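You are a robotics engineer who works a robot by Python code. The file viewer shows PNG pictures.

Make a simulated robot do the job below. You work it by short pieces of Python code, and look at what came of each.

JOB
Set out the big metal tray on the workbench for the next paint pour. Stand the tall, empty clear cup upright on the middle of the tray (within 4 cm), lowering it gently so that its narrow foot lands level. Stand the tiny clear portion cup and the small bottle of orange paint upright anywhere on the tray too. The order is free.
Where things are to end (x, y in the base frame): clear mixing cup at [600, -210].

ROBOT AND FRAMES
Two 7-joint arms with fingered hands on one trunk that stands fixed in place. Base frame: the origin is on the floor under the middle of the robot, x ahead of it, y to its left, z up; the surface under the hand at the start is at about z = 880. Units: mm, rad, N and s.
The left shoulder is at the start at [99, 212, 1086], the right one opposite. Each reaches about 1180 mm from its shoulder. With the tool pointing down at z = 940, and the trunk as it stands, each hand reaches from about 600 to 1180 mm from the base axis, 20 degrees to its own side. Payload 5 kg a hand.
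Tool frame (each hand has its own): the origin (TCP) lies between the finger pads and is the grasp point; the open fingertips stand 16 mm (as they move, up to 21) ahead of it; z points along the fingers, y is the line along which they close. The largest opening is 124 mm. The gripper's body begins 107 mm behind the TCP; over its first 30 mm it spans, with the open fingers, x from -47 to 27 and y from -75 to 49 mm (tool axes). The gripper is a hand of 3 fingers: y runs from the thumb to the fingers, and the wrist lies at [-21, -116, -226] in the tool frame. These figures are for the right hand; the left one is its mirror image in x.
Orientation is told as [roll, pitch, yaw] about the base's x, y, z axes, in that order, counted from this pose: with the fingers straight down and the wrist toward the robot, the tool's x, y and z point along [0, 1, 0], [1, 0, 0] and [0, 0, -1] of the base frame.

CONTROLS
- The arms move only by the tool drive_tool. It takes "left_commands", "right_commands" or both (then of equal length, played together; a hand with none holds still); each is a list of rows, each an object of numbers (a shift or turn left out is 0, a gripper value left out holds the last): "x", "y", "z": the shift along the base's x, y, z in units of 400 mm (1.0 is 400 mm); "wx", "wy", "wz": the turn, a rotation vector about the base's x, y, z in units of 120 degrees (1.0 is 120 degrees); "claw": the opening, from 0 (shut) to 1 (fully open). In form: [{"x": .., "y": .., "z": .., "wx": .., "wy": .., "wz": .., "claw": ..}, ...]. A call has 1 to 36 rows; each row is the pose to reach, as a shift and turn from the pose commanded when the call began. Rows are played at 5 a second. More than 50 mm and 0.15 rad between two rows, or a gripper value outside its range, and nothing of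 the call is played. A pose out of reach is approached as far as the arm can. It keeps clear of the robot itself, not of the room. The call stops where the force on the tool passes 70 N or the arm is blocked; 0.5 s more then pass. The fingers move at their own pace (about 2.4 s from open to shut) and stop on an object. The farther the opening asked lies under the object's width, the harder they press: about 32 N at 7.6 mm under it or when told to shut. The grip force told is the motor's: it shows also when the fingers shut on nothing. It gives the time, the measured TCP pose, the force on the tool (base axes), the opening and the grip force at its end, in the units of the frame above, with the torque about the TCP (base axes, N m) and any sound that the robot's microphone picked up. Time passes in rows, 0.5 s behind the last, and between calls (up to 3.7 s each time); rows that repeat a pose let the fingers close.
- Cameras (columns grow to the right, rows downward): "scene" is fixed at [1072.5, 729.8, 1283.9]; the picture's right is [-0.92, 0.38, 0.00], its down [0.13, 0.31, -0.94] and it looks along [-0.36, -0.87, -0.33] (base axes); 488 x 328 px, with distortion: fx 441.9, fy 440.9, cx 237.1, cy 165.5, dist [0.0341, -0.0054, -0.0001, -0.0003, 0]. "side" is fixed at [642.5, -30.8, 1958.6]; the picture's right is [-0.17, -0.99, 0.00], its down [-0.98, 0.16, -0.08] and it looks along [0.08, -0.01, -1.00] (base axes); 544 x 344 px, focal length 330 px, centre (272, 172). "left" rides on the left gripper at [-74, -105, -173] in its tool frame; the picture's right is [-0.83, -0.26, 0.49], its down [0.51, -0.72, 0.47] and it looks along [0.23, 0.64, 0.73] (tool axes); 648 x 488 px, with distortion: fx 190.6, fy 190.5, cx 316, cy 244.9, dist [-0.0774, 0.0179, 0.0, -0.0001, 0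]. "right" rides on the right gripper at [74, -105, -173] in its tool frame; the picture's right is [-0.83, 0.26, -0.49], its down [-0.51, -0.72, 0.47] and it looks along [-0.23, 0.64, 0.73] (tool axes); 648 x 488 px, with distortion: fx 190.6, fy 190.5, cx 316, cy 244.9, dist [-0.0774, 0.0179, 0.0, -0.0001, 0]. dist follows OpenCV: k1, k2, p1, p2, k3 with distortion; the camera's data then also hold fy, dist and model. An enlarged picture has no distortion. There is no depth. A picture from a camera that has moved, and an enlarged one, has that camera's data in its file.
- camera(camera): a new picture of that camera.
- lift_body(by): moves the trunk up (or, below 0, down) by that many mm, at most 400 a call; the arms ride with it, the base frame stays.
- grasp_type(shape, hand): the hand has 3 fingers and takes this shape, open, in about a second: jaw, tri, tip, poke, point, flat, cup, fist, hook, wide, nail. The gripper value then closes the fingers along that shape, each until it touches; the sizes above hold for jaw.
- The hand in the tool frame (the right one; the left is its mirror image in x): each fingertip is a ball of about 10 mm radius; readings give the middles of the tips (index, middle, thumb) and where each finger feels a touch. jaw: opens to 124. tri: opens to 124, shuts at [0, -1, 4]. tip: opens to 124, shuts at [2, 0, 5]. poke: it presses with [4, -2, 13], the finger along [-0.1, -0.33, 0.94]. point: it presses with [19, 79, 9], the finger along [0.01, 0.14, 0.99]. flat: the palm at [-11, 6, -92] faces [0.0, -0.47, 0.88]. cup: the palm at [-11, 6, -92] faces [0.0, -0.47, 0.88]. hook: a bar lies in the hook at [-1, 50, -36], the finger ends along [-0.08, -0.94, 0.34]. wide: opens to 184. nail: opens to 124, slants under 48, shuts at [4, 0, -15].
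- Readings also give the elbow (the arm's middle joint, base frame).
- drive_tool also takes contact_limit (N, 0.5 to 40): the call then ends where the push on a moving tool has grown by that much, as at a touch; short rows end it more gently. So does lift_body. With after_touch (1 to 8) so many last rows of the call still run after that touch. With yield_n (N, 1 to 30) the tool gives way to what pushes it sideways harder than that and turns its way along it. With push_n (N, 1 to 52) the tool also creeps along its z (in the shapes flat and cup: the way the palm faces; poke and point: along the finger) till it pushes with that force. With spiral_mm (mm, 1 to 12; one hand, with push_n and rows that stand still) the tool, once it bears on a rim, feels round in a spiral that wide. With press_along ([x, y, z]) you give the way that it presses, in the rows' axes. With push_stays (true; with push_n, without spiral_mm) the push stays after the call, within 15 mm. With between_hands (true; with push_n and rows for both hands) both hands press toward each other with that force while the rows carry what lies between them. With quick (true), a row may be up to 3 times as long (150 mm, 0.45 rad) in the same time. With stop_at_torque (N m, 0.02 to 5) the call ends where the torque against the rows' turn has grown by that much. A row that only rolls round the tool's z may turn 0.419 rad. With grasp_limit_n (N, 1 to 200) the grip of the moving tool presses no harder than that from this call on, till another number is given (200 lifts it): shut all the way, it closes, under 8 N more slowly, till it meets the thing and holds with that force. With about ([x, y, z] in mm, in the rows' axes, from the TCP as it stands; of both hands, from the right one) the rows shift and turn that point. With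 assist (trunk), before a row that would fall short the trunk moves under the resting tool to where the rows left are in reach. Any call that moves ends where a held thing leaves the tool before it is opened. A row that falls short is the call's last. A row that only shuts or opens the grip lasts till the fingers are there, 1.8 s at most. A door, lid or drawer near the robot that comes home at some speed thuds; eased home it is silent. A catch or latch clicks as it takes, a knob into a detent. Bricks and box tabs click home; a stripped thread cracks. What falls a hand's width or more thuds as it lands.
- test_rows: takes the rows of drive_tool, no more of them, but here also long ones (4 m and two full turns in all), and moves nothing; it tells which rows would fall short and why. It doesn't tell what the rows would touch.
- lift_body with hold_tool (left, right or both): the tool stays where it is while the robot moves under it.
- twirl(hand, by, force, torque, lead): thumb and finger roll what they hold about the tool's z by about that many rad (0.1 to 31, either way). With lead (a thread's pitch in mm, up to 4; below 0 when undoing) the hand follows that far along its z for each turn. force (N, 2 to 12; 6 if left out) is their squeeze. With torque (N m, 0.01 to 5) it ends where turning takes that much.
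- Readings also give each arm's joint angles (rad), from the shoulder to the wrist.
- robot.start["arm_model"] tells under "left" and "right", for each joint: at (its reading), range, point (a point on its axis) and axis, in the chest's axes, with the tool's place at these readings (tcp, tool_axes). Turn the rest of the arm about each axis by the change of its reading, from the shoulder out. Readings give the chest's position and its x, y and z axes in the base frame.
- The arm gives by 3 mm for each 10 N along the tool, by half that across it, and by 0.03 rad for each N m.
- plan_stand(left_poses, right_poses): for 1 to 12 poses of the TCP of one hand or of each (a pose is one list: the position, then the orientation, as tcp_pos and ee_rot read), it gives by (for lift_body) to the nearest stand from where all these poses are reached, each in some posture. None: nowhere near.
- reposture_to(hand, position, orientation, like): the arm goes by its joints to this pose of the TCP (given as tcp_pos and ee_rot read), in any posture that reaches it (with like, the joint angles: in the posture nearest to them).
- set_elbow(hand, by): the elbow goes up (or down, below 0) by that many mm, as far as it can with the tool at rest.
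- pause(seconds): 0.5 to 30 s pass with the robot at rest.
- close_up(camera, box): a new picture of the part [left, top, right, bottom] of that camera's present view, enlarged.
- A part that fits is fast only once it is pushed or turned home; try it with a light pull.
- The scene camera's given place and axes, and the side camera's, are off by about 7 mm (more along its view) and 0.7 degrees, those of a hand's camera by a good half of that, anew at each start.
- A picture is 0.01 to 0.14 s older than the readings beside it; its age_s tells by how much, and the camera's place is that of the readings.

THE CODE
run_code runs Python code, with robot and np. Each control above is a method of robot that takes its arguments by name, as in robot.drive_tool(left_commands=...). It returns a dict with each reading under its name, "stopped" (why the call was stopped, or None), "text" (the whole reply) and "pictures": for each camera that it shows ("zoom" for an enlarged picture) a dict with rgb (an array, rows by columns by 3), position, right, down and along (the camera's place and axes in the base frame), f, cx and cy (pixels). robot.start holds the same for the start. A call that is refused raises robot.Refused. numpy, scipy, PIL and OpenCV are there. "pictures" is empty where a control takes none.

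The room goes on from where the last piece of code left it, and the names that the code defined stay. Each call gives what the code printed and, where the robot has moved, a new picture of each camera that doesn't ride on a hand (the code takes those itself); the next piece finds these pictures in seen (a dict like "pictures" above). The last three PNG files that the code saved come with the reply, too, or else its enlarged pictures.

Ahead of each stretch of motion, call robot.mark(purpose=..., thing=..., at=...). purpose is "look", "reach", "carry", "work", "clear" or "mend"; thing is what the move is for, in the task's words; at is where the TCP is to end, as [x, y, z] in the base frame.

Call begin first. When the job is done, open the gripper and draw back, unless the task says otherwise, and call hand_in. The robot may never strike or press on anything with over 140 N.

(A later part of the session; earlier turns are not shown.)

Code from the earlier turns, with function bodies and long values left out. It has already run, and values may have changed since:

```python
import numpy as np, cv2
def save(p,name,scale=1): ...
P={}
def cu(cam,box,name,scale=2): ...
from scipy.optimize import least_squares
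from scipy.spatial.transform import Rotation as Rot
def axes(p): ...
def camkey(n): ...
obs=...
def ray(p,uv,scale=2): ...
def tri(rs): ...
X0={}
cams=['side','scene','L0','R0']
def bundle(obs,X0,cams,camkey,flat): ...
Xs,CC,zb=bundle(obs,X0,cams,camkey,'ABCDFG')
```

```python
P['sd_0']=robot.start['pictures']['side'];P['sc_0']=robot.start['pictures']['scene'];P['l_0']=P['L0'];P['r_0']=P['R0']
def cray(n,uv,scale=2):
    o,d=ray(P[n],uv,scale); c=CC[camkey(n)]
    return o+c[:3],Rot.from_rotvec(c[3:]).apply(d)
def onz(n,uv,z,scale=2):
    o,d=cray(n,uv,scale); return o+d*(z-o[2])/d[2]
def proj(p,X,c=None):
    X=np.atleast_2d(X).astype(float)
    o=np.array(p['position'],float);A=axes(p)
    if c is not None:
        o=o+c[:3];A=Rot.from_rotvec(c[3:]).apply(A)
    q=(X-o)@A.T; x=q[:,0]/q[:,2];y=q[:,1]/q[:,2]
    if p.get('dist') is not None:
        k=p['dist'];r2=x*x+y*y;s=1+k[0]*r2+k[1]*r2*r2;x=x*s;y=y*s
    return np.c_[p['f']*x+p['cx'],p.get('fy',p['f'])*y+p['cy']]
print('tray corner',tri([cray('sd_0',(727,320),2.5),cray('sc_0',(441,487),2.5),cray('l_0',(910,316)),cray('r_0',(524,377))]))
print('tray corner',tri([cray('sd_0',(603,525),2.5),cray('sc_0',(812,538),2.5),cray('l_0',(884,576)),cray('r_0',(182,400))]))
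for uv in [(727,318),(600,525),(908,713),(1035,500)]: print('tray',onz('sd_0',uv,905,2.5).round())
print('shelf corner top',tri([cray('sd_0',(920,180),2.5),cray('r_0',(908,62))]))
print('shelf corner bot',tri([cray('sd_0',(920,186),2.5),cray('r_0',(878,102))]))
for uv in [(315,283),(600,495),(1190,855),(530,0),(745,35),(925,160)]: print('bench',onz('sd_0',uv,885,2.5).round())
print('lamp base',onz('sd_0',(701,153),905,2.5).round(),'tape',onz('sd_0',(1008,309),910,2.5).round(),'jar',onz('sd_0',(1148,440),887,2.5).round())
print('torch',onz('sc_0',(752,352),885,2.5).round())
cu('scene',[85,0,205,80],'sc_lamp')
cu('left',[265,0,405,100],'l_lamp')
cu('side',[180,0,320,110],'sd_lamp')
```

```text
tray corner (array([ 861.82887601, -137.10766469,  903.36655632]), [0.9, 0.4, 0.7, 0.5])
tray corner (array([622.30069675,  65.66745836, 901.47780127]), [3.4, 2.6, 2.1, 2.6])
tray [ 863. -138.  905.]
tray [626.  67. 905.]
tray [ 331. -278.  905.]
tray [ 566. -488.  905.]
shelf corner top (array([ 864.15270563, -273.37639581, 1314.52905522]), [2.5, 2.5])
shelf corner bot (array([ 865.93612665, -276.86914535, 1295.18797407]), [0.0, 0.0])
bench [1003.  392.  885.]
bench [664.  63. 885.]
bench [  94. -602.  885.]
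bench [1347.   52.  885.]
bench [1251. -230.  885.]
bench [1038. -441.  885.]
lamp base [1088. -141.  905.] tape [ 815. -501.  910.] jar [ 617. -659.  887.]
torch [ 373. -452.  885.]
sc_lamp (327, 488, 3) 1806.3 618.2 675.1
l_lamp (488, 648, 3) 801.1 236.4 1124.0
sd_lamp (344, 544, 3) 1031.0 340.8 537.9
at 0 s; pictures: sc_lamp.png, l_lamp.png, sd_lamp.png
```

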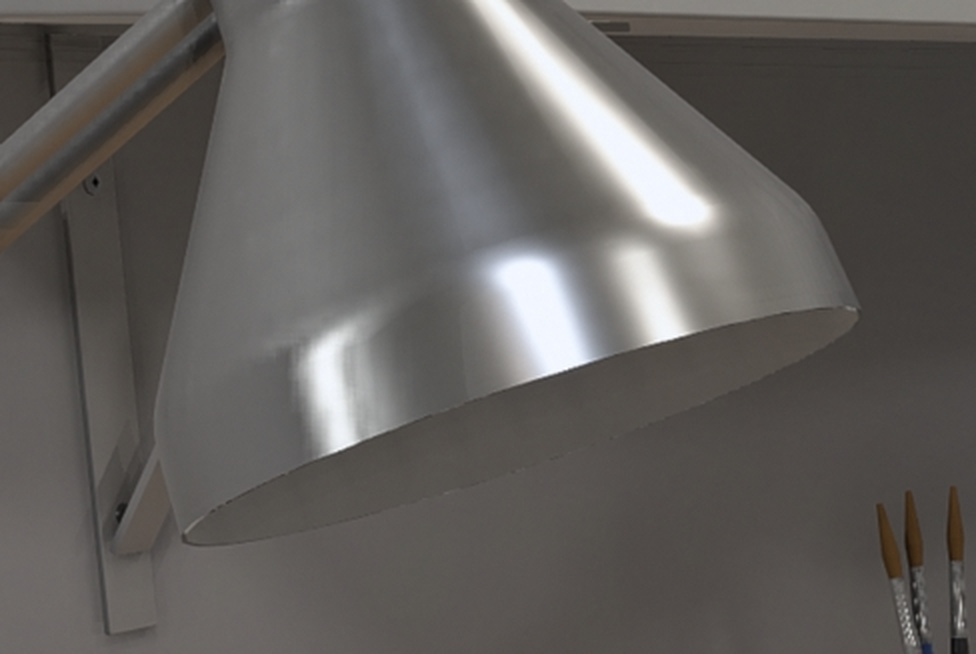

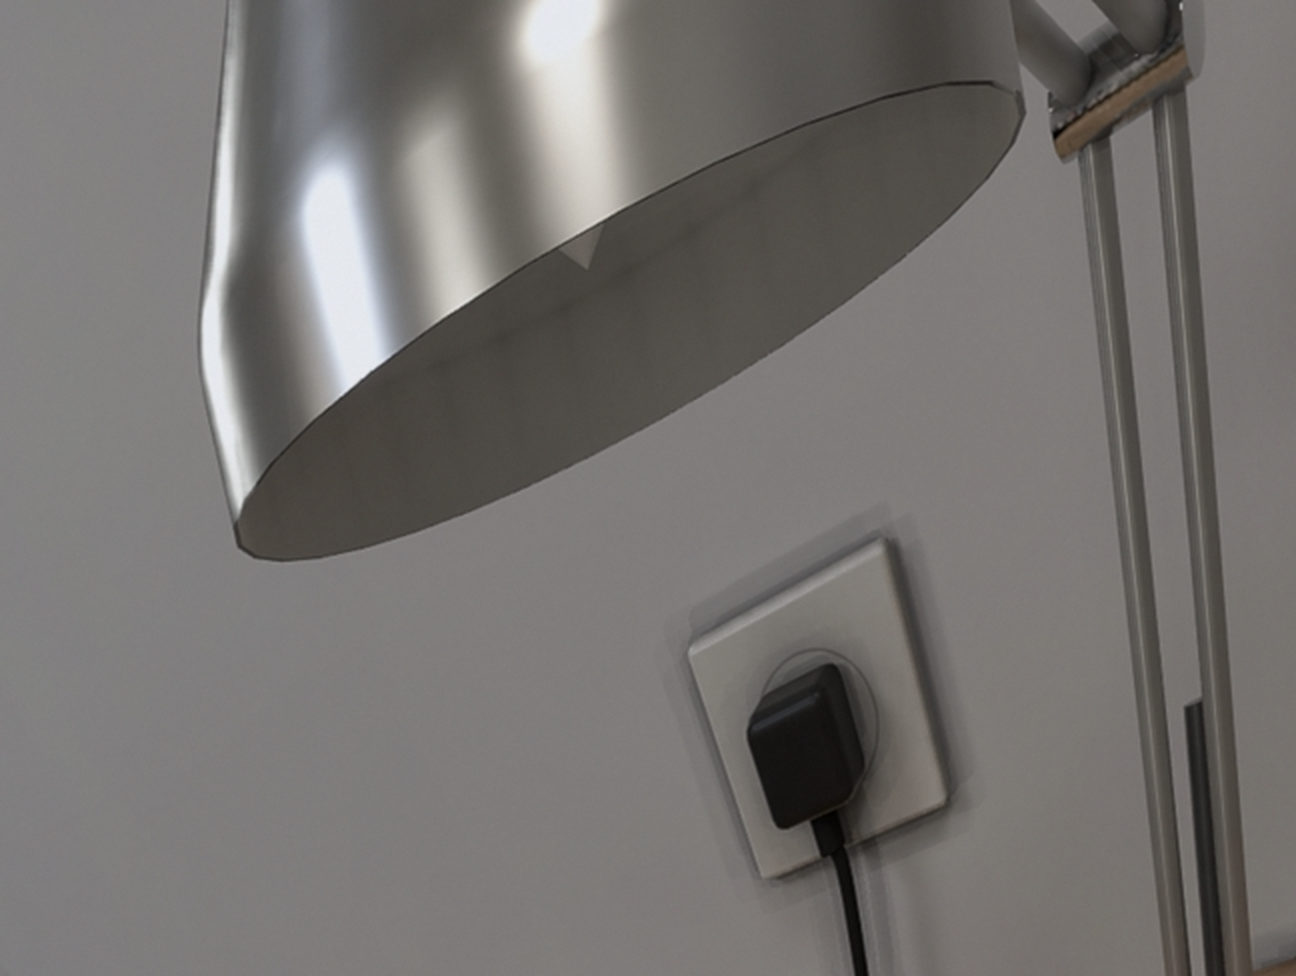

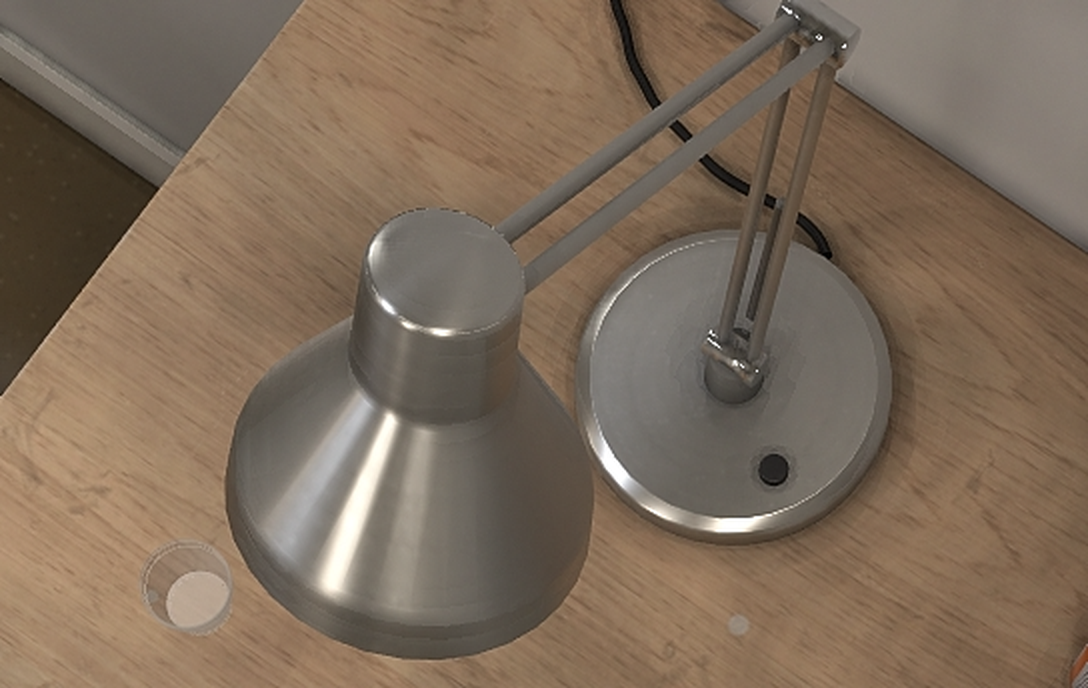

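```python
sh=tri([cray('sc_lamp',(521,427)),cray('l_lamp',(630,320))]);print('shade mouth',sh)
for uv in [(183,541),(860,314)]:
    o,d=cray('sc_lamp',uv); t=np.linalg.norm(sh[0]-o); print((o+d*t).round())
print('shelf edge',onz('sd_0',(1360,478),1314,2.5).round(),onz('sd_0',(1050,0),1314,2.5).round())
print('torch top',)
o,d=cray('sc_0',(758,227),2.5); t=np.linalg.norm(np.array([373,-452])-o[:2])/np.linalg.norm(d[:2]);print((o+d*t).round())
o,d=cray('sc_0',(505,153),2.5); t=np.linalg.norm(np.array([617,-659])-o[:2])/np.linalg.norm(d[:2]);print('brush top',(o+d*t).round())
print('bowl front',onz('sc_0',(735,331),885,2.5).round())
R0m=np.array([[0,1,0],[1,0,0],[0,0,-1.]]).T
def Rm(rpy): return Rot.from_euler('xyz',rpy)
state={'left':(np.array(robot.start['left_tcp_pos']),Rm(robot.start['left_ee_rot'])),'right':(np.array(robot.start['right_tcp_pos']),Rm(robot.start['right_ee_rot']))}
def row(hand,pos,rpy,claw=None,base=None):
    p0,r0=base or state[hand]
    r=rpy if isinstance(rpy,Rot) else Rm(rpy)
    d=(np.array(pos,float)-p0)/400; w=(r*r0.inv()).as_rotvec()/np.radians(120)
    o=dict(x=float(d[0]),y=float(d[1]),z=float(d[2]),wx=float(w[0]),wy=float(w[1]),wz=float(w[2]))
    if claw is not None:o['claw']=float(claw)
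    return o
t=robot.test_rows(left_commands=[row('left',[907,253,1040],[0,0,0]),row('left',[907,253,955],[0,0,0]),row('left',[907,253,1020],[0,0,0]),row('left',[600,-210,1020],[0,0,-1.0]),row('left',[600,-210,957],[0,0,-1.0])])
print(t)
t=robot.test_rows(right_commands=[row('right',[901,-309,1030],[0,0,0]),row('right',[901,-309,945],[0,0,0]),row('right',[901,-309,1000],[0,0,0]),row('right',[600,-370,1000],[0,0,0]),row('right',[600,-370,945],[0,0,0])])
print(t)
```

```text
shade mouth (array([ 929.71367637,   11.66607568, 1216.14060167]), [0.0, 0.0])
[ 994.    4. 1197.]
[ 866.   26. 1236.]
shelf edge [ 570. -570. 1314.] [ 998. -406. 1314.]
torch top
[ 373. -452. 1045.]
brush top [ 627. -662. 1123.]
bowl front [ 343. -550.  885.]
{'stopped': None, 'text': 'every row is in reach\nleft fingertips at the last pose, as now bent (base frame): [[630.0, -275.0, 952.0], [651.0, -262.0, 951.0], [561.0, -150.0, 954.0]]', 'every row is in reach': '', 'left fingertips at the last pose, as now bent (base frame)': [[630.0, -275.0, 952.0], [651.0, -262.0, 951.0], [561.0, -150.0, 954.0]], 'pictures': {}}
{'stopped': None, 'text': 'every row is in reach\nright fingertips at the last pose, as now bent (base frame): [[671.0, -362.0, 941.0], [672.0, -387.0, 940.0], [528.0, -370.0, 943.0]]', 'every row is in reach': '', 'right fingertips at the last pose, as now bent (base frame)': [[671.0, -362.0, 941.0], [672.0, -387.0, 940.0], [528.0, -370.0, 943.0]], 'pictures': {}}
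at 0 s; pictures: scene, side
```

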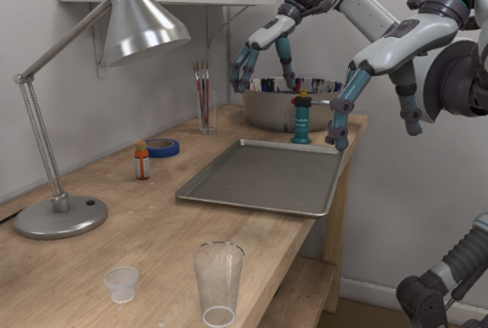

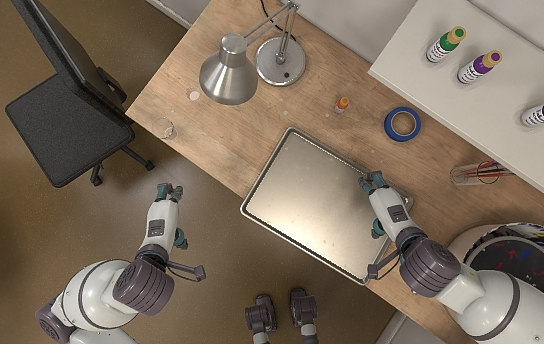

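```python
print('bench FR corner',onz('sc_0',(920,290),885,2.5).round(),'back corner',onz('sc_0',(572,260),885,2.5).round())
print('baseboard',onz('sd_0',(990,775),0,2.5).round(),onz('sd_0',(940,855),0,2.5).round(),onz('sc_0',(860,745),0,2.5).round(),onz('sc_0',(1050,795),0,2.5).round())
AM=robot.start['arm_model']
chest=[np.array(robot.start['chest position']),np.array(robot.start['chest axes']).T]
def fk(hand,q):
    m=AM[hand];Rr=np.eye(3);t=np.zeros(3);pts=[];axs=[]
    for i in range(7):
        p=np.array(m['point'][i]);a=np.array(m['axis'][i]);a=a/np.linalg.norm(a)
        pts.append(Rr@p+t);axs.append(Rr@a)
        Ri=Rot.from_rotvec(a*(q[i]-m['at'][i])).as_matrix()
        t=Rr@(p-Ri@p)+t;Rr=Rr@Ri
    tcp=Rr@np.array(m['tcp'])+t;A=Rr@np.array(m['tool_axes']).T
    c,C=chest
    return C@tcp+c,C@A,np.array(pts)@C.T+c,np.array(axs)@C.T
def ik(hand,pos,r,q0):
    T=r.as_matrix()@R0m;q=np.array(q0,float);rg=np.array(AM[hand]['range'])
    for it in range(100):
        p,A,pts,axs=fk(hand,q)
        e=np.r_[(pos-p)/300,Rot.from_matrix(T@A.T).as_rotvec()]
        if np.linalg.norm(e)<2e-3:break
        J=np.vstack([np.cross(axs,p-pts).T/300,axs.T])
        q=np.clip(q+0.5*J.T@np.linalg.solve(J@J.T+1e-4*np.eye(6),e),rg[:,0]-.005,rg[:,1]+.005)
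    return q,np.linalg.norm(e)
def sshelf(p): return 0.71*(p[...,0]-864)-0.70*(p[...,1]+273)
def ori(yaw,tilt=0):
    # tilt about the closing line; tilt>0: fingers lean toward +x_tool
    return Rot.from_euler('z',yaw,degrees=True)*Rot.from_euler('x',tilt,degrees=True)
def sim(hand,wps,q0,start=None,n=8):
    q=np.array(q0);p0,r0=start or state[hand]
    for p1,r1 in wps:
        p1=np.array(p1,float)
        for s in np.linspace(0,1,n+1)[1:]:
            q,e=ik(hand,p0+(p1-p0)*s,Rot.from_rotvec((r1*r0.inv()).as_rotvec()*s)*r0,q)
        p,A,pts,axs=fk(hand,q)
        print(p1,'err %.3f'%e,'q',q.round(2),'elbow',pts[3].round(),'wrist',pts[5].round(),'s',sshelf(pts[[3,5]]).round())
        p0,r0=p1,r1
    return q
qr=robot.start['right_joint angles'];ql=robot.start['left_joint angles']
for yaw,tilt in [(-40,25),(-55,30)]:
    o=ori(yaw,tilt);print(yaw,tilt,'z',(o.as_matrix()@R0m)[:,2].round(2))
    sim('right',[([840,-340,1000],o),([901,-309,938],o),([901,-309,980],o),([610,-345,980],o),([610,-345,940],o),([590,-420,1080],ori(-10,10))],qr)
for yaw in (-30,-50):
    sim('left',[([907,253,1030],ori(0)),([907,253,970],ori(0)),([907,253,1015],ori(0)),([600,-210,1015],ori(yaw)),([600,-210,970],ori(yaw)),([600,-210,1040],ori(yaw)),([1020,157,970],ori(-10)),([1020,157,917],ori(-10)),([700,-90,960],ori(-30))],ql)
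```

```text
bench FR corner [ -43. -653.  885.] back corner [  374. -1081.   885.]
baseboard [-105. -649.    0.] [-260. -501.    0.] [ -53. -708.    0.] [-277. -466.    0.]
-40 25 z [ 0.27  0.32 -0.91]
[ 840. -340. 1000.] err 0.001 q [ 0.02  2.28  0.5   1.87  1.3  -0.78  1.88] elbow [ 313. -562. 1335.] wrist [ 677. -353. 1195.] s [-189.  -76.]
[ 901. -309.  938.] err 0.001 q [-0.18  2.4   0.55  1.74  1.24 -0.7   2.  ] elbow [ 387. -519. 1318.] wrist [ 738. -322. 1134.] s [-167.  -55.]
[ 901. -309.  980.] err 0.001 q [-0.13  2.4   0.56  1.72  1.33 -0.72  1.91] elbow [ 374. -518. 1333.] wrist [ 739. -322. 1175.] s [-176.  -54.]
[ 610. -345.  980.] err 0.001 q [ 0.6   1.81  0.17  2.43  1.12 -1.16  1.91] elbow [ 139. -674. 1208.] wrist [ 448. -358. 1175.] s [-234. -236.]
[ 610. -345.  940.] err 0.001 q [ 0.54  1.78  0.14  2.45  1.   -1.14  1.96] elbow [ 145. -678. 1190.] wrist [ 448. -358. 1136.] s [-227. -236.]
[ 590. -420. 1080.] err 0.002 q [ 1.02  1.83 -0.02  2.18  1.63 -1.16  0.87] elbow [  88. -674. 1213.] wrist [ 465. -459. 1298.] s [-270. -153.]
-55 30 z [ 0.41  0.29 -0.87]
[ 840. -340. 1000.] err 0.001 q [ 0.    2.31  0.52  1.93  1.17 -0.92  2.28] elbow [ 322. -553. 1340.] wrist [ 666. -320. 1185.] s [-189. -107.]
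[ 901. -309.  938.] err 0.001 q [-0.19  2.43  0.57  1.79  1.11 -0.86  2.39] elbow [ 396. -508. 1320.] wrist [ 727. -290. 1123.] s [-168.  -86.]
[ 901. -309.  980.] err 0.001 q [-0.14  2.43  0.58  1.78  1.19 -0.88  2.31] elbow [ 382. -508. 1337.] wrist [ 727. -289. 1164.] s [-177.  -86.]
[ 610. -345.  980.] err 0.001 q [ 0.49  1.9   0.24  2.49  1.02 -1.26  2.32] elbow [ 158. -660. 1245.] wrist [ 436. -325. 1165.] s [-230. -267.]
[ 610. -345.  940.] err 0.001 q [ 0.4   1.89  0.22  2.51  0.9  -1.24  2.38] elbow [ 170. -663. 1233.] wrist [ 436. -325. 1125.] s [-220. -267.]
[ 590. -420. 1080.] err 0.002 q [ 1.02  1.86 -0.04  2.18  1.65 -1.13  0.87] elbow [  83. -670. 1226.] wrist [ 465. -459. 1298.] s [-277. -153.]
[ 907.  253. 1030.] err 0.002 q [ 1.97  0.68 -0.82  1.53  0.92 -1.63  0.58] elbow [ 484.  491. 1021.] wrist [ 791.  274. 1256.] s [-805. -435.]
[907. 253. 970.] err 0.002 q [ 1.88  0.7  -0.83  1.57  0.89 -1.56  0.6 ] elbow [471. 500. 990.] wrist [ 791.  274. 1196.] s [-820. -435.]
[ 907.  253. 1015.] err 0.001 q [ 1.94  0.68 -0.82  1.54  0.91 -1.61  0.58] elbow [ 481.  494. 1012.] wrist [ 791.  274. 1240.] s [-809. -435.]
[ 600. -210. 1015.] err 0.002 q [ 1.99  0.12 -1.02  2.    0.93 -1.87  1.03] elbow [ 572.  237. 1005.] wrist [ 511. -133. 1241.] s [-565. -349.]
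[ 600. -210.  970.] err 0.001 q [ 1.93  0.14 -1.07  2.03  0.88 -1.82  1.03] elbow [565. 248. 977.] wrist [ 510. -134. 1196.] s [-577. -349.]
[ 600. -210. 1040.] err 0.002 q [ 2.02  0.1  -1.    1.98  0.96 -1.89  1.02] elbow [ 574.  231. 1021.] wrist [ 510. -134. 1265.] s [-558. -349.]
[1020.  157.  970.] err 0.002 q [ 2.01  0.42 -0.9   1.12  0.9  -1.39  0.34] elbow [ 544.  382. 1025.] wrist [ 909.  198. 1196.] s [-685. -297.]
[1020.  157.  917.] err 0.001 q [ 1.95  0.43 -0.92  1.15  0.88 -1.34  0.36] elbow [537. 387. 996.] wrist [ 910.  198. 1143.] s [-694. -297.]
[700. -90. 960.] err 0.001 q [ 1.87  0.38 -0.97  1.98  0.93 -1.69  0.77] elbow [538. 360. 959.] wrist [ 611.  -13. 1186.] s [-675. -362.]
[ 907.  253. 1030.] err 0.002 q [ 1.97  0.68 -0.82  1.53  0.92 -1.63  0.58] elbow [ 484.  491. 1021.] wrist [ 791.  274. 1256.] s [-805. -435.]
[907. 253. 970.] err 0.002 q [ 1.88  0.7  -0.83  1.57  0.89 -1.56  0.6 ] elbow [471. 500. 990.] wrist [ 791.  274. 1196.] s [-820. -435.]
[ 907.  253. 1015.] err 0.001 q [ 1.94  0.68 -0.82  1.54  0.91 -1.61  0.58] elbow [ 481.  494. 1012.] wrist [ 791.  274. 1240.] s [-809. -435.]
[ 600. -210. 1015.] err 0.001 q [ 1.97  0.16 -0.98  1.98  1.08 -1.69  0.69] elbow [568. 261. 995.] wrist [ 542. -107. 1241.] s [-584. -345.]
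[ 600. -210.  970.] err 0.001 q [ 1.91  0.19 -1.03  2.01  1.02 -1.65  0.69] elbow [560. 271. 966.] wrist [ 542. -108. 1196.] s [-596. -344.]
[ 600. -210. 1040.] err 0.002 q [ 2.    0.15 -0.96  1.96  1.11 -1.71  0.69] elbow [ 571.  255. 1011.] wrist [ 542. -108. 1265.] s [-577. -344.]
[1020.  157.  970.] err 0.001 q [ 2.01  0.42 -0.9   1.12  0.9  -1.4   0.34] elbow [ 544.  381. 1024.] wrist [ 909.  198. 1196.] s [-685. -297.]
[1020.  157.  917.] err 0.001 q [ 1.95  0.43 -0.91  1.15  0.88 -1.34  0.35] elbow [537. 387. 995.] wrist [ 910.  198. 1143.] s [-694. -297.]
[700. -90. 960.] err 0.001 q [ 1.87  0.37 -0.96  1.98  0.93 -1.69  0.77] elbow [537. 359. 957.] wrist [ 611.  -13. 1186.] s [-674. -362.]
at 0 s; pictures: none, as the robot has not moved
```

```python
from scipy.interpolate import CubicSpline, PchipInterpolator
last={'r':robot.start}
claws={'left':1.0,'right':1.0}
def upd(r):
    last['r']=r
    for h in('left','right'):
        if h+'_tcp_pos' in r: state[h]=(np.array(r[h+'_tcp_pos'],float),Rm(r[h+'_ee_rot']))
    if 'chest position' in r: chest[0]=np.array(r['chest position']);chest[1]=np.array(r['chest axes']).T
def path(hand,wps,n,ease=True,claw_span=(0,1)):
    """wps: (pos,rot,claw or None); smooth rows through them"""
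    p0,r0=state[hand]
    ps=[p0]+[np.array(w[0],float) for w in wps]
    rs=[np.zeros(3)]+[(w[1]*r0.inv()).as_rotvec() for w in wps]
    cs=[claws[hand]]
    for w in wps: cs.append(cs[-1] if len(w)<3 or w[2] is None else w[2])
    d=[0]
    for i in range(1,len(ps)): d.append(d[-1]+max(np.linalg.norm(ps[i]-ps[i-1]),300*np.linalg.norm(rs[i]-rs[i-1]),1e-3))
    f=PchipInterpolator(d,np.c_[np.array(ps),np.array(rs),cs])
    t=np.linspace(0,1,n+1)[1:]
    if ease:
        tt=np.linspace(0,1,401);v=np.minimum(1,np.minimum(tt,1-tt)/0.25);v=np.sin(v*np.pi/2)+0.08
        S=np.r_[0,np.cumsum((v[1:]+v[:-1])/2)];t=np.interp(t,tt,S/S[-1])
    V=f(t*d[-1]);rows=[];poses=[]
    for v in V:
        r=Rot.from_rotvec(v[3:6])*r0
        rows.append(row(hand,v[:3],r,np.clip(v[6],0,1) if len(set(cs))>1 else None));poses.append((v[:3],r))
    A=np.vstack([np.r_[p0,0,0,0,0],V])
    print('max step',np.linalg.norm(np.diff(A[:,:3],axis=0),axis=1).max().round(1),np.linalg.norm(np.diff(A[:,3:6],axis=0),axis=1).max().round(3))
    return rows,poses
def show(r,hand):
    print('stopped',r['stopped'])
    print('\n'.join(l for l in r['text'].split('\n') if not l.startswith('left' if hand=='right' else 'right')))
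def go(hand,rows,**kw):
    r=robot.drive_tool(**{hand+'_commands':rows},**kw);upd(r)
    for x in rows:
        if 'claw' in x: claws[hand]=x['claw']
    show(r,hand);return r
def tips(hand,r=None):
    r=r or last['r'];p,rr=state[hand]
    return p+np.array(r[hand+'_fingertips'])@(rr.as_matrix()@R0m).T
oB=ori(-55,20)
rows,poses=path('right',[([845,-348,985],oB,0.62)],12)
print(robot.test_rows(right_commands=rows)['text'])
robot.mark(purpose='reach',thing='small bottle of orange paint',at=[900,-310,940])
r=go('right',rows)
P['R1']=robot.camera(camera='right')['pictures']['right'];save(P['R1'],'R1.png',2)
print(tips('right').round(1))
```

```text
max step 29.2 0.102
every row is in reach
right fingertips at the last pose, as now bent (base frame): [[894.0, -401.0, 984.0], [876.0, -415.0, 974.0], [804.0, -289.0, 983.0]]
stopped None
time_s: 3.0
right_tcp_pos: [844.2, -348.8, 987.1]
right_ee_rot: [0.355, 0.003, -0.957]
right_force: [-0.1, -0.1, 0.4]
right_wrist_torque: [0.0, 0.04, 0.04]
right_opening: 75.7
right_grip_force: 0.0
right_shape: jaw
right_fingertips: [[9.0, 48.4, 4.9], [-14.6, 49.0, 4.7], [-0.1, -48.3, 3.8]]
right_joint angles: [-0.058, 2.353, 0.579, 1.838, 1.302, -1.028, 2.089]
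right_elbow: [347.0, -536.5, 1337.8]
right joints allow a turn about the tool's z of: [1.571, -1.047]
trunk travel left (down, up): [-275.0, 288.0]
chest position: [83.1, -0.4, 1096.9]
chest axes: [[0.8069, 0.0003, -0.5907], [-0.0001, 1.0, 0.0005], [0.5907, -0.0003, 0.8069]]
[[ 880.4 -382.5  985.5]
 [ 862.6 -395.8  977.5]
 [ 817.4 -308.6  983.6]]
at 3 s; pictures: scene, side, R1.png
```

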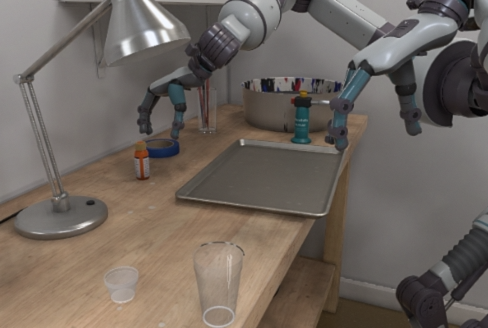

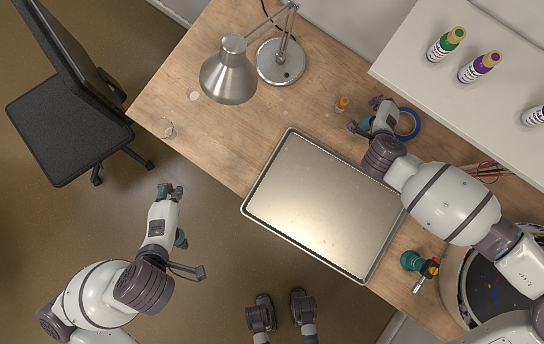

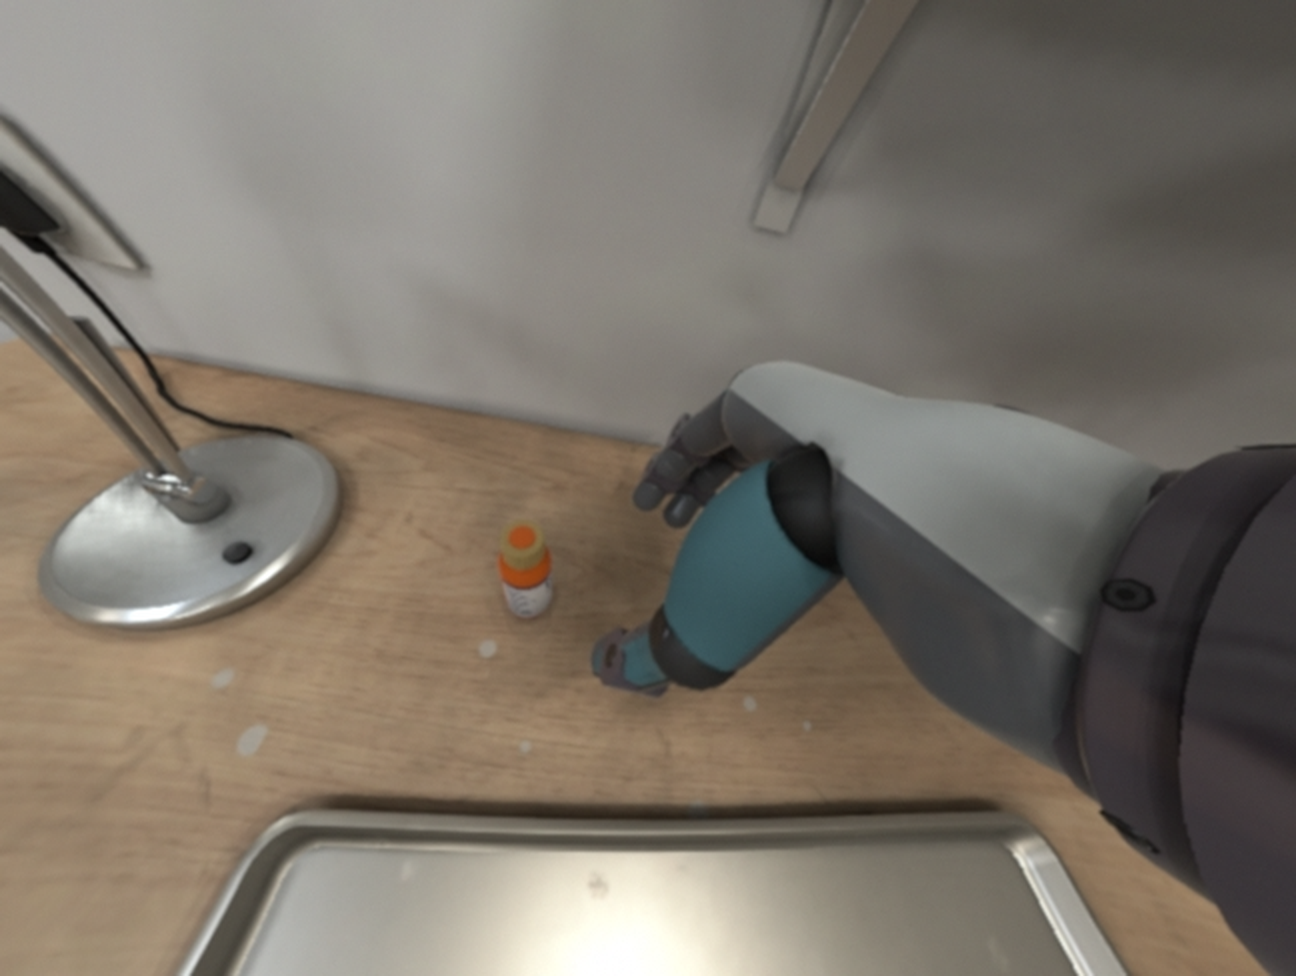

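```python
cu('right',[225,230,355,385],'r1_bot')
cu('scene',[115,85,215,185],'sc_bot1')
cu('side',[325,80,425,145],'sd_bot1')
for k in('btop','C','D'): print(k,(proj(P['r1_bot'],Xs[k])*2+.5).round(1))
T=tips('right')
print('tips r1',(proj(P['r1_bot'],T)*2+.5).round(1))
print('tips sc',(proj(P['sc_bot1'],T,CC['scene'])*2+.5).round(1))
print('tips sd',(proj(P['sd_bot1'],T,CC['side'])*2+.5).round(1))
```

```text
r1_bot (488, 648, 3) 569.5 406.6 45.2
sc_bot1 (327, 488, 3) 1445.4 479.2 263.6
sd_bot1 (344, 544, 3) 1744.7 -273.1 486.9
btop [[480.4 229.6]]
C [[369.8 572.3]]
D [[478.1 880.3]]
tips r1 [[842.8 120.5]
 [933.1 172.3]
 [744.1 591.8]]
tips sc [[342.9 302.3]
 [382.7 309.3]
 [548.3 337.7]]
tips sd [[498.4 241.8]
 [546.5 302.3]
 [284.  497.9]]
at 3 s; pictures: r1_bot.png, sc_bot1.png, sd_bot1.png
```

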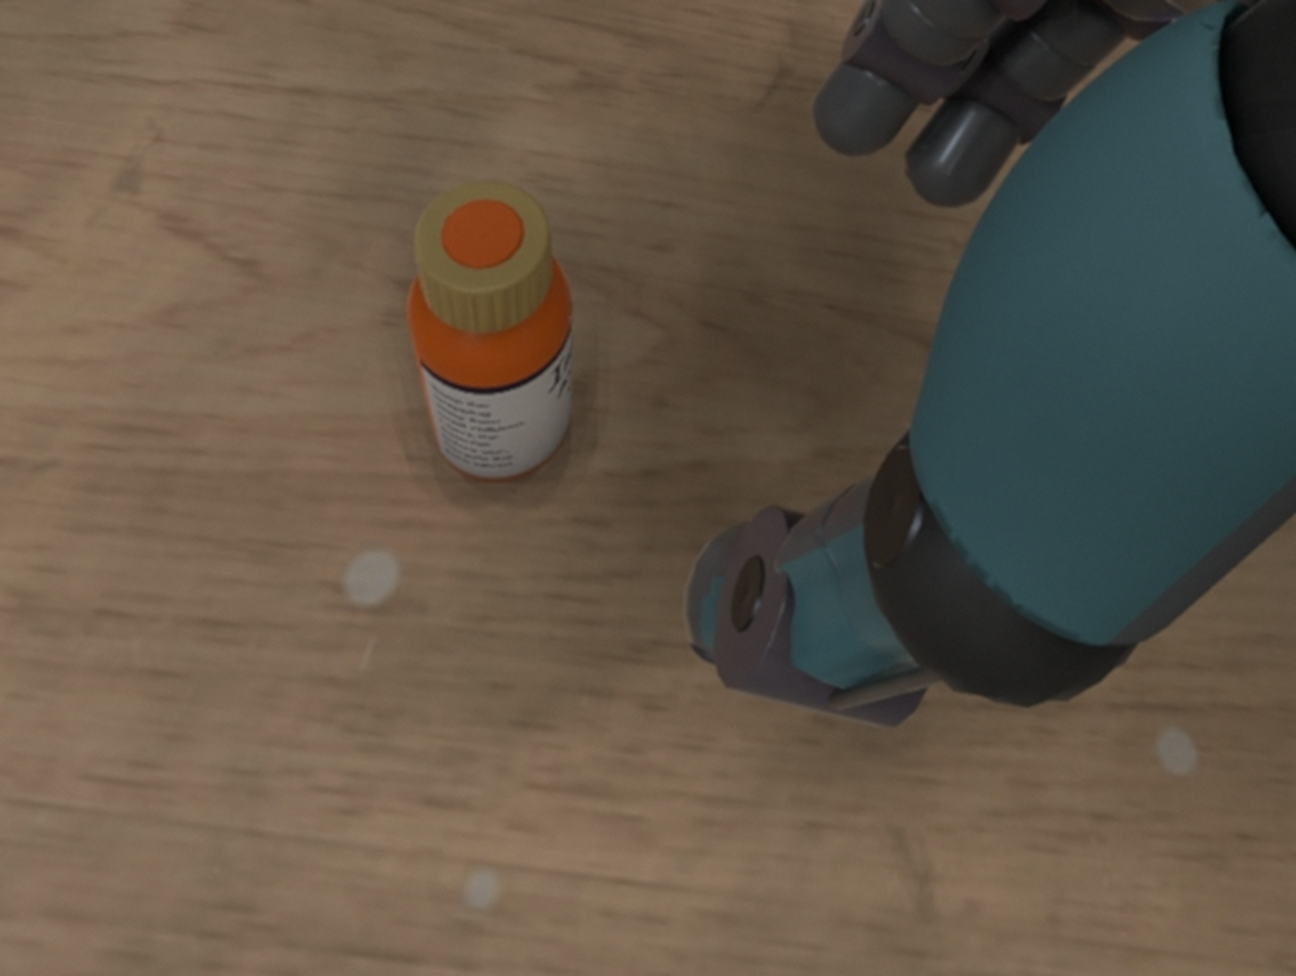

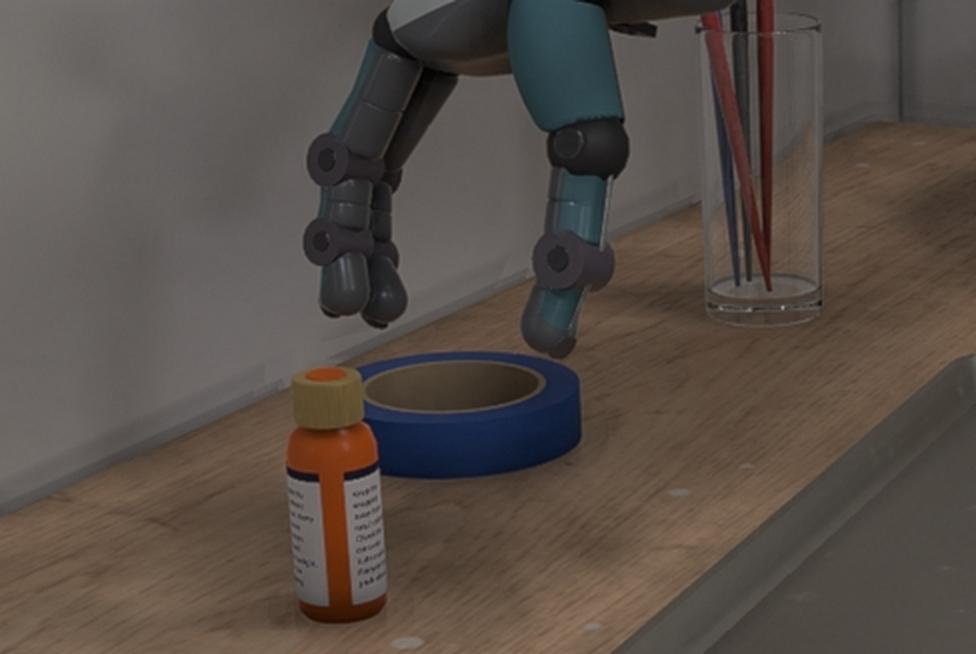

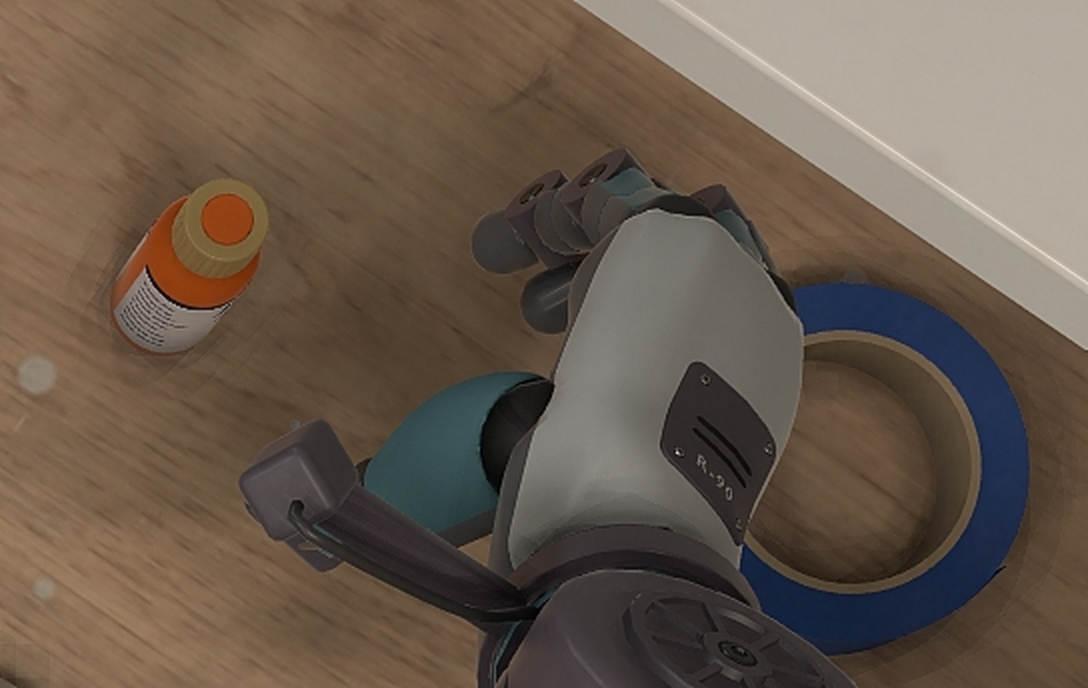

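```python
gB=np.array([900.5,-309,938.])
rows,poses=path('right',[([878,-325,960],oB),(gB,oB)],7)
rows+= [dict(rows[-1],claw=0.0)]*3
r=go('right',rows,grasp_limit_n=10)
print(tips('right').round(1))
cu('scene',[105,100,205,190],'sc_bot2')
cu('right',[250,230,380,365],'r2_bot')
```

```text
max step 14.6 0.003
stopped None
time_s: 7.7
right_tcp_pos: [900.6, -308.0, 935.2]
right_ee_rot: [0.345, -0.001, -0.965]
right_force: [0.3, -0.4, -0.6]
right_mean force: [0.16, 0.02, 0.54]
right_wrist_torque: [0.01, 0.01, -0.02]
right_opening: 21.8
right_grip_force: 7.9
right_shape: jaw
right_fingertips: [[8.5, 19.9, 5.2], [-15.8, 19.6, 4.6], [0.2, -25.7, 3.7]]
right_touch: [[6.5, 12.3, 4.3], [-12.5, 11.6, 6.1], [-1.1, -17.8, 2.4]]
right_joint angles: [-0.332, 2.393, 0.812, 1.703, 1.204, -1.11, 2.114]
right_elbow: [415.0, -518.4, 1274.9]
right joints allow a turn about the tool's z of: [1.571, -1.222]
trunk travel left (down, up): [-275.0, 288.0]
chest position: [83.3, 0.1, 1096.7]
chest axes: [[0.8067, 0.0, -0.591], [0.0, 1.0, 0.0], [0.591, 0.0, 0.8067]]
[[ 920.  -318.8  933.2]
 [ 900.8 -331.7  925.5]
 [ 887.2 -286.1  931.8]]
sc_bot2 (327, 488, 3) 1605.9 541.4 238.3
r2_bot (488, 648, 3) 664.2 327.5 52.4
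at 8 s; pictures: scene, side, sc_bot2.png, r2_bot.png
```

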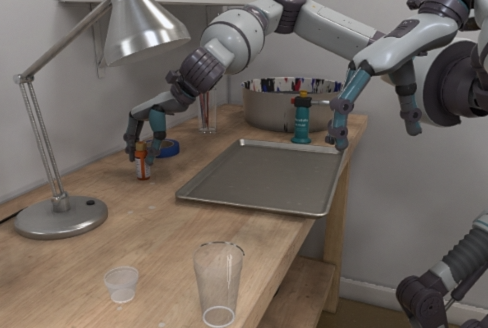

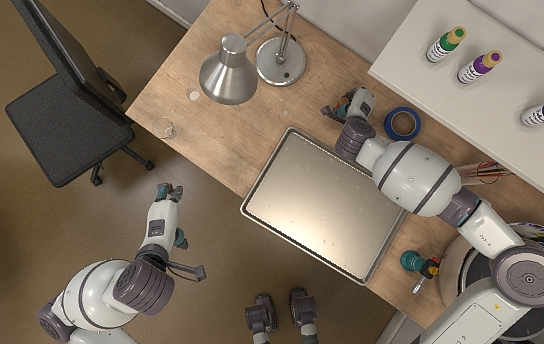

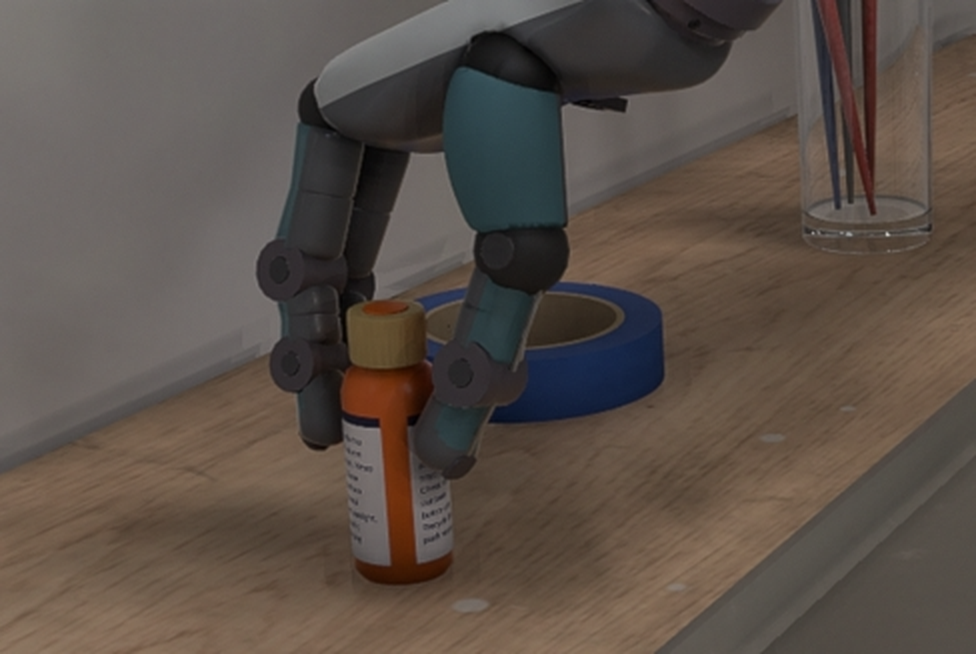

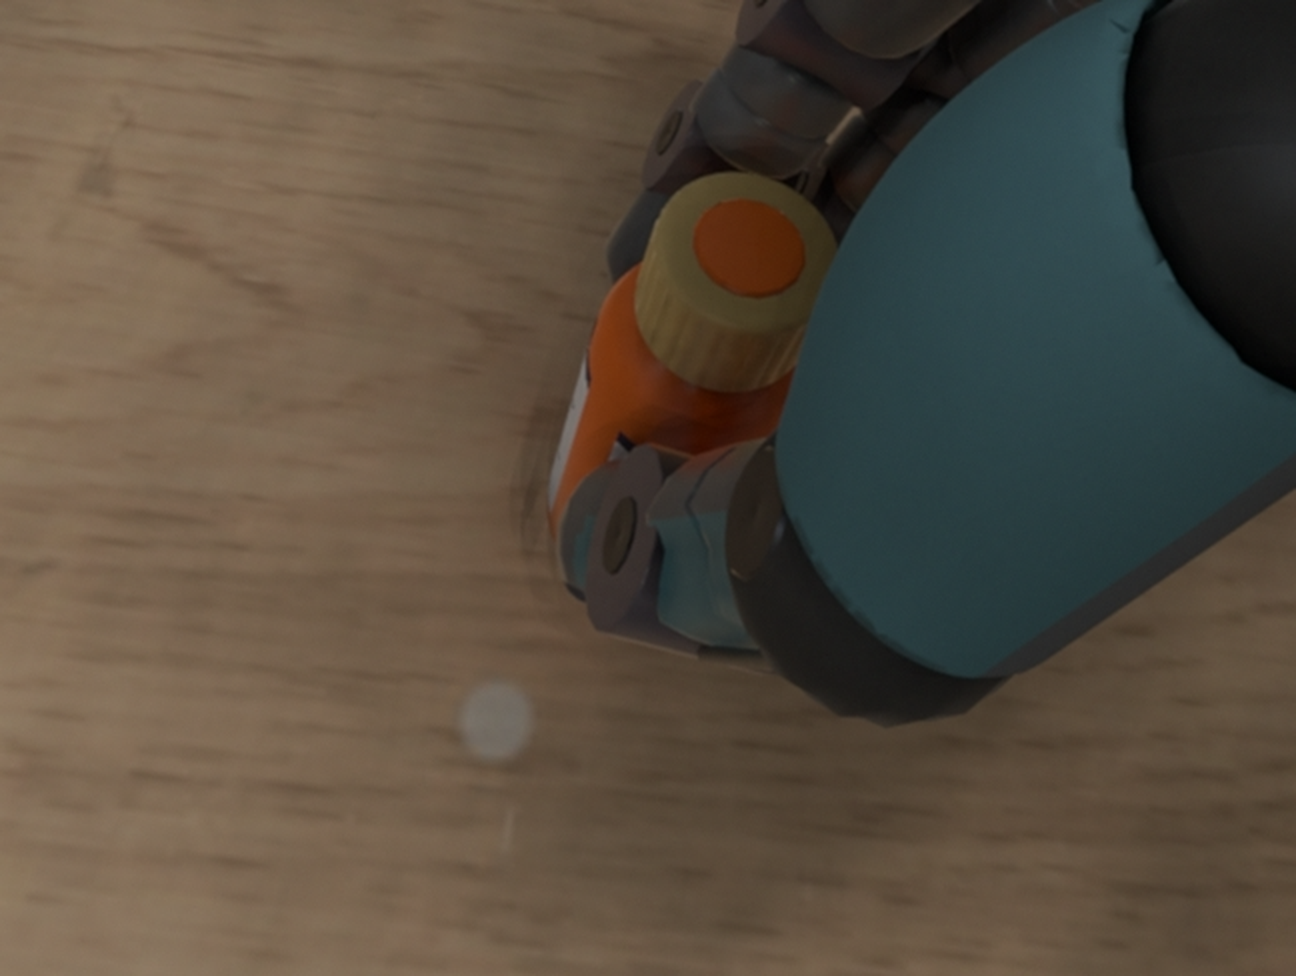

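```python
zgB=state['right'][0][2]
oB1=state['right'][1]
oB2=Rot.from_euler('z',15,degrees=True)*oB1
rows,poses=path('right',[([897,-308.5,957],oB1),([860,-312,980],oB1),([660,-340,980],oB2),([614,-345,962],oB2),([610,-345,947],oB2)],18)
print(robot.test_rows(right_commands=rows)['text'])
robot.mark(purpose='carry',thing='small bottle of orange paint',at=[610,-345,937])
r=go('right',rows)
cu('scene',[215,90,315,190],'sc_bot3')
cu('left',[500,190,648,330],'l_bot3')
```

```text
max step 23.7 0.043
every row is in reach
right fingertips at the last pose, as now bent (base frame): [[632.0, -350.0, 946.0], [617.0, -368.0, 937.0], [592.0, -328.0, 944.0]]
stopped None
time_s: 11.6
right_tcp_pos: [610.1, -345.8, 947.7]
right_ee_rot: [0.339, -0.003, -0.699]
right_force: [-0.3, -0.3, -0.7]
right_wrist_torque: [-0.03, 0.01, 0.0]
right_opening: 22.7
right_grip_force: 9.8
right_shape: jaw
right_fingertips: [[8.5, 19.9, 5.2], [-16.6, 18.1, 3.6], [1.3, -24.8, 3.8]]
right_touch: [[5.7, 12.9, 3.8], [-13.1, 11.2, 5.6], [-0.5, -17.1, 3.3]]
right_joint angles: [0.099, 1.724, 0.675, 2.429, 1.065, -1.337, 1.847]
right_elbow: [172.1, -681.4, 1152.3]
right joints allow a turn about the tool's z of: [1.396, -4.538]
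trunk travel left (down, up): [-275.0, 288.0]
chest position: [83.2, 0.6, 1095.1]
chest axes: [[0.8059, 0.0001, -0.5921], [0.0, 1.0, 0.0002], [0.5921, -0.0001, 0.8059]]
sc_bot3 (327, 488, 3) 1445.4 152.7 247.2
l_bot3 (488, 648, 3) 608.1 -550.2 191.3
at 12 s; pictures: scene, side, sc_bot3.png, l_bot3.png
```

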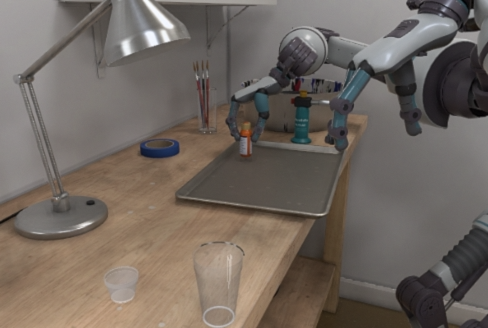

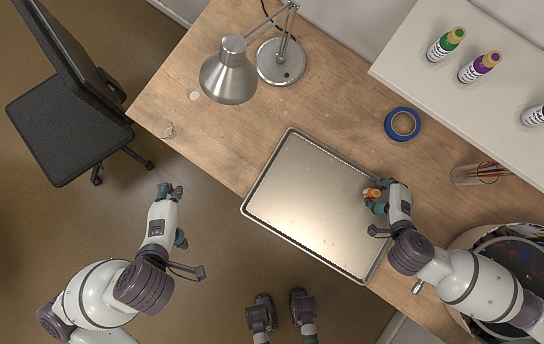

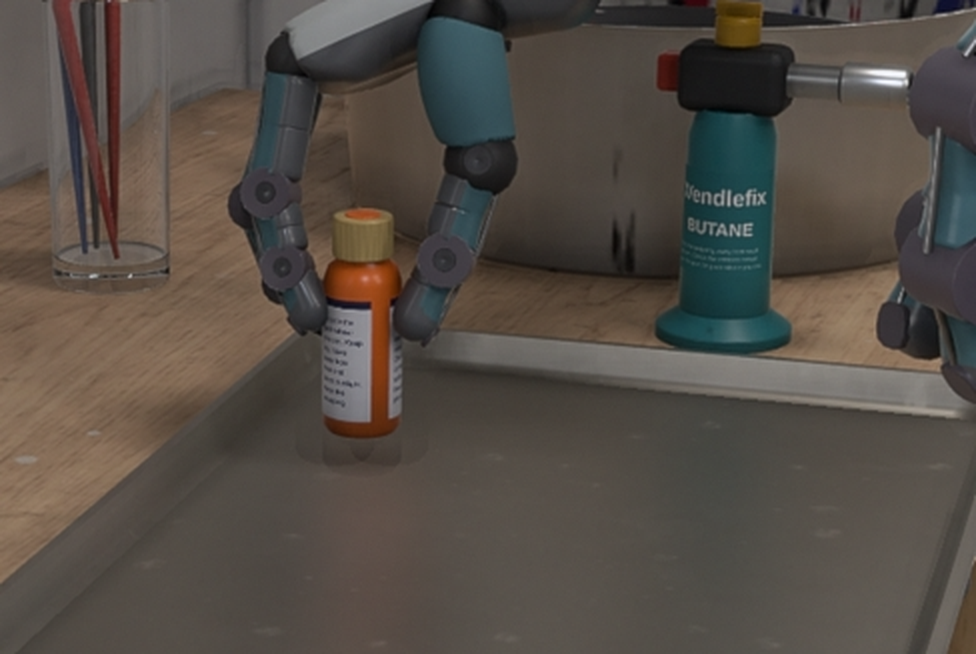

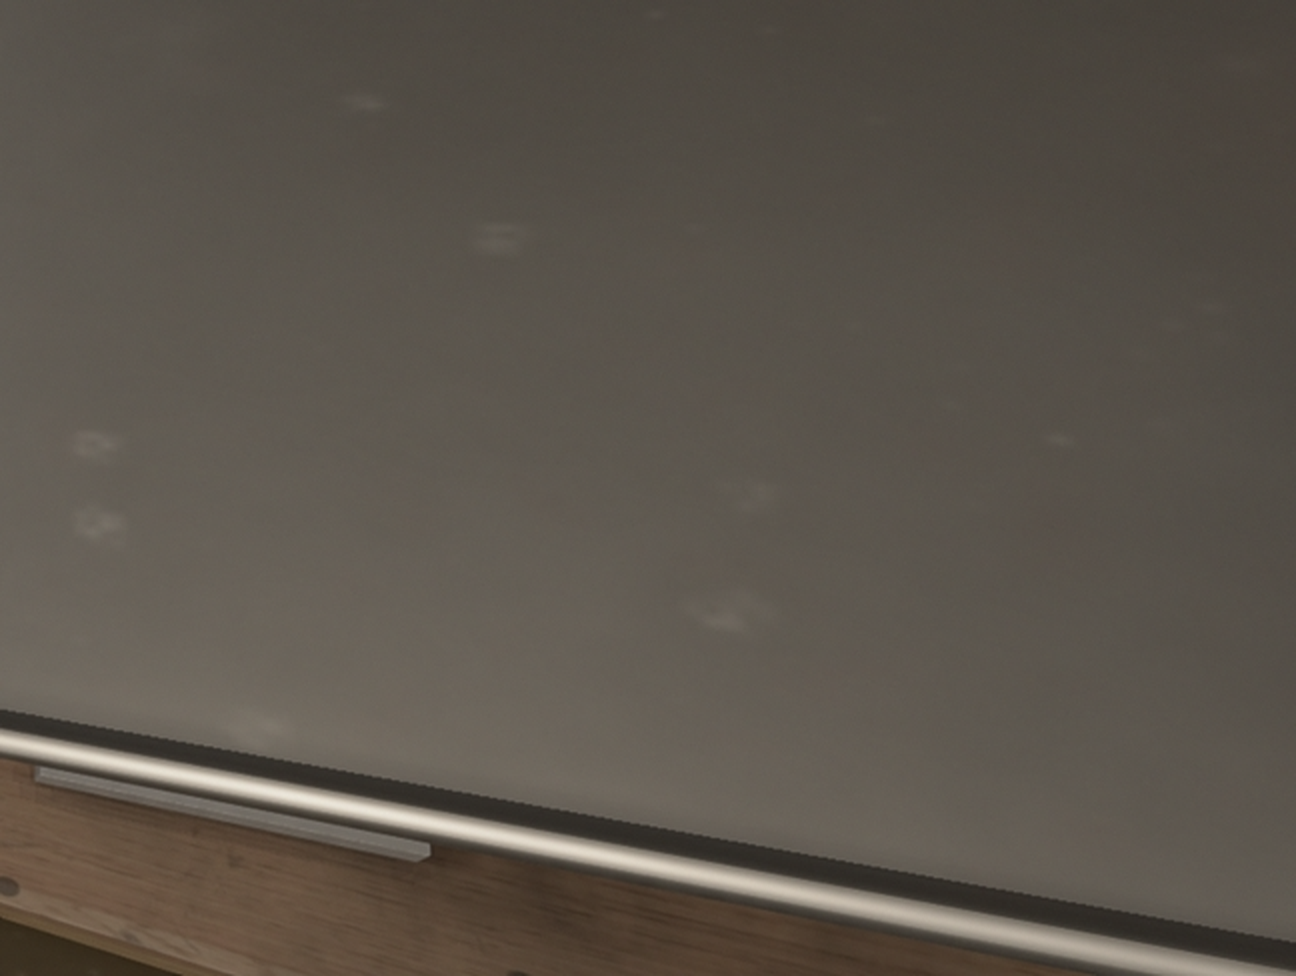

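```python
cu('side',[330,165,420,225],'sd_bot3')
cu('right',[250,230,380,365],'r3_bot')
cu('scene',[210,115,290,170],'sc_bot3')
```

```text
sd_bot3 (344, 544, 3) 1890.1 -318.5 40.1
r3_bot (488, 648, 3) 664.2 327.5 52.4
sc_bot3 (327, 488, 3) 2626.3 167.2 300.6
at 12 s; pictures: sd_bot3.png, r3_bot.png, sc_bot3.png
```

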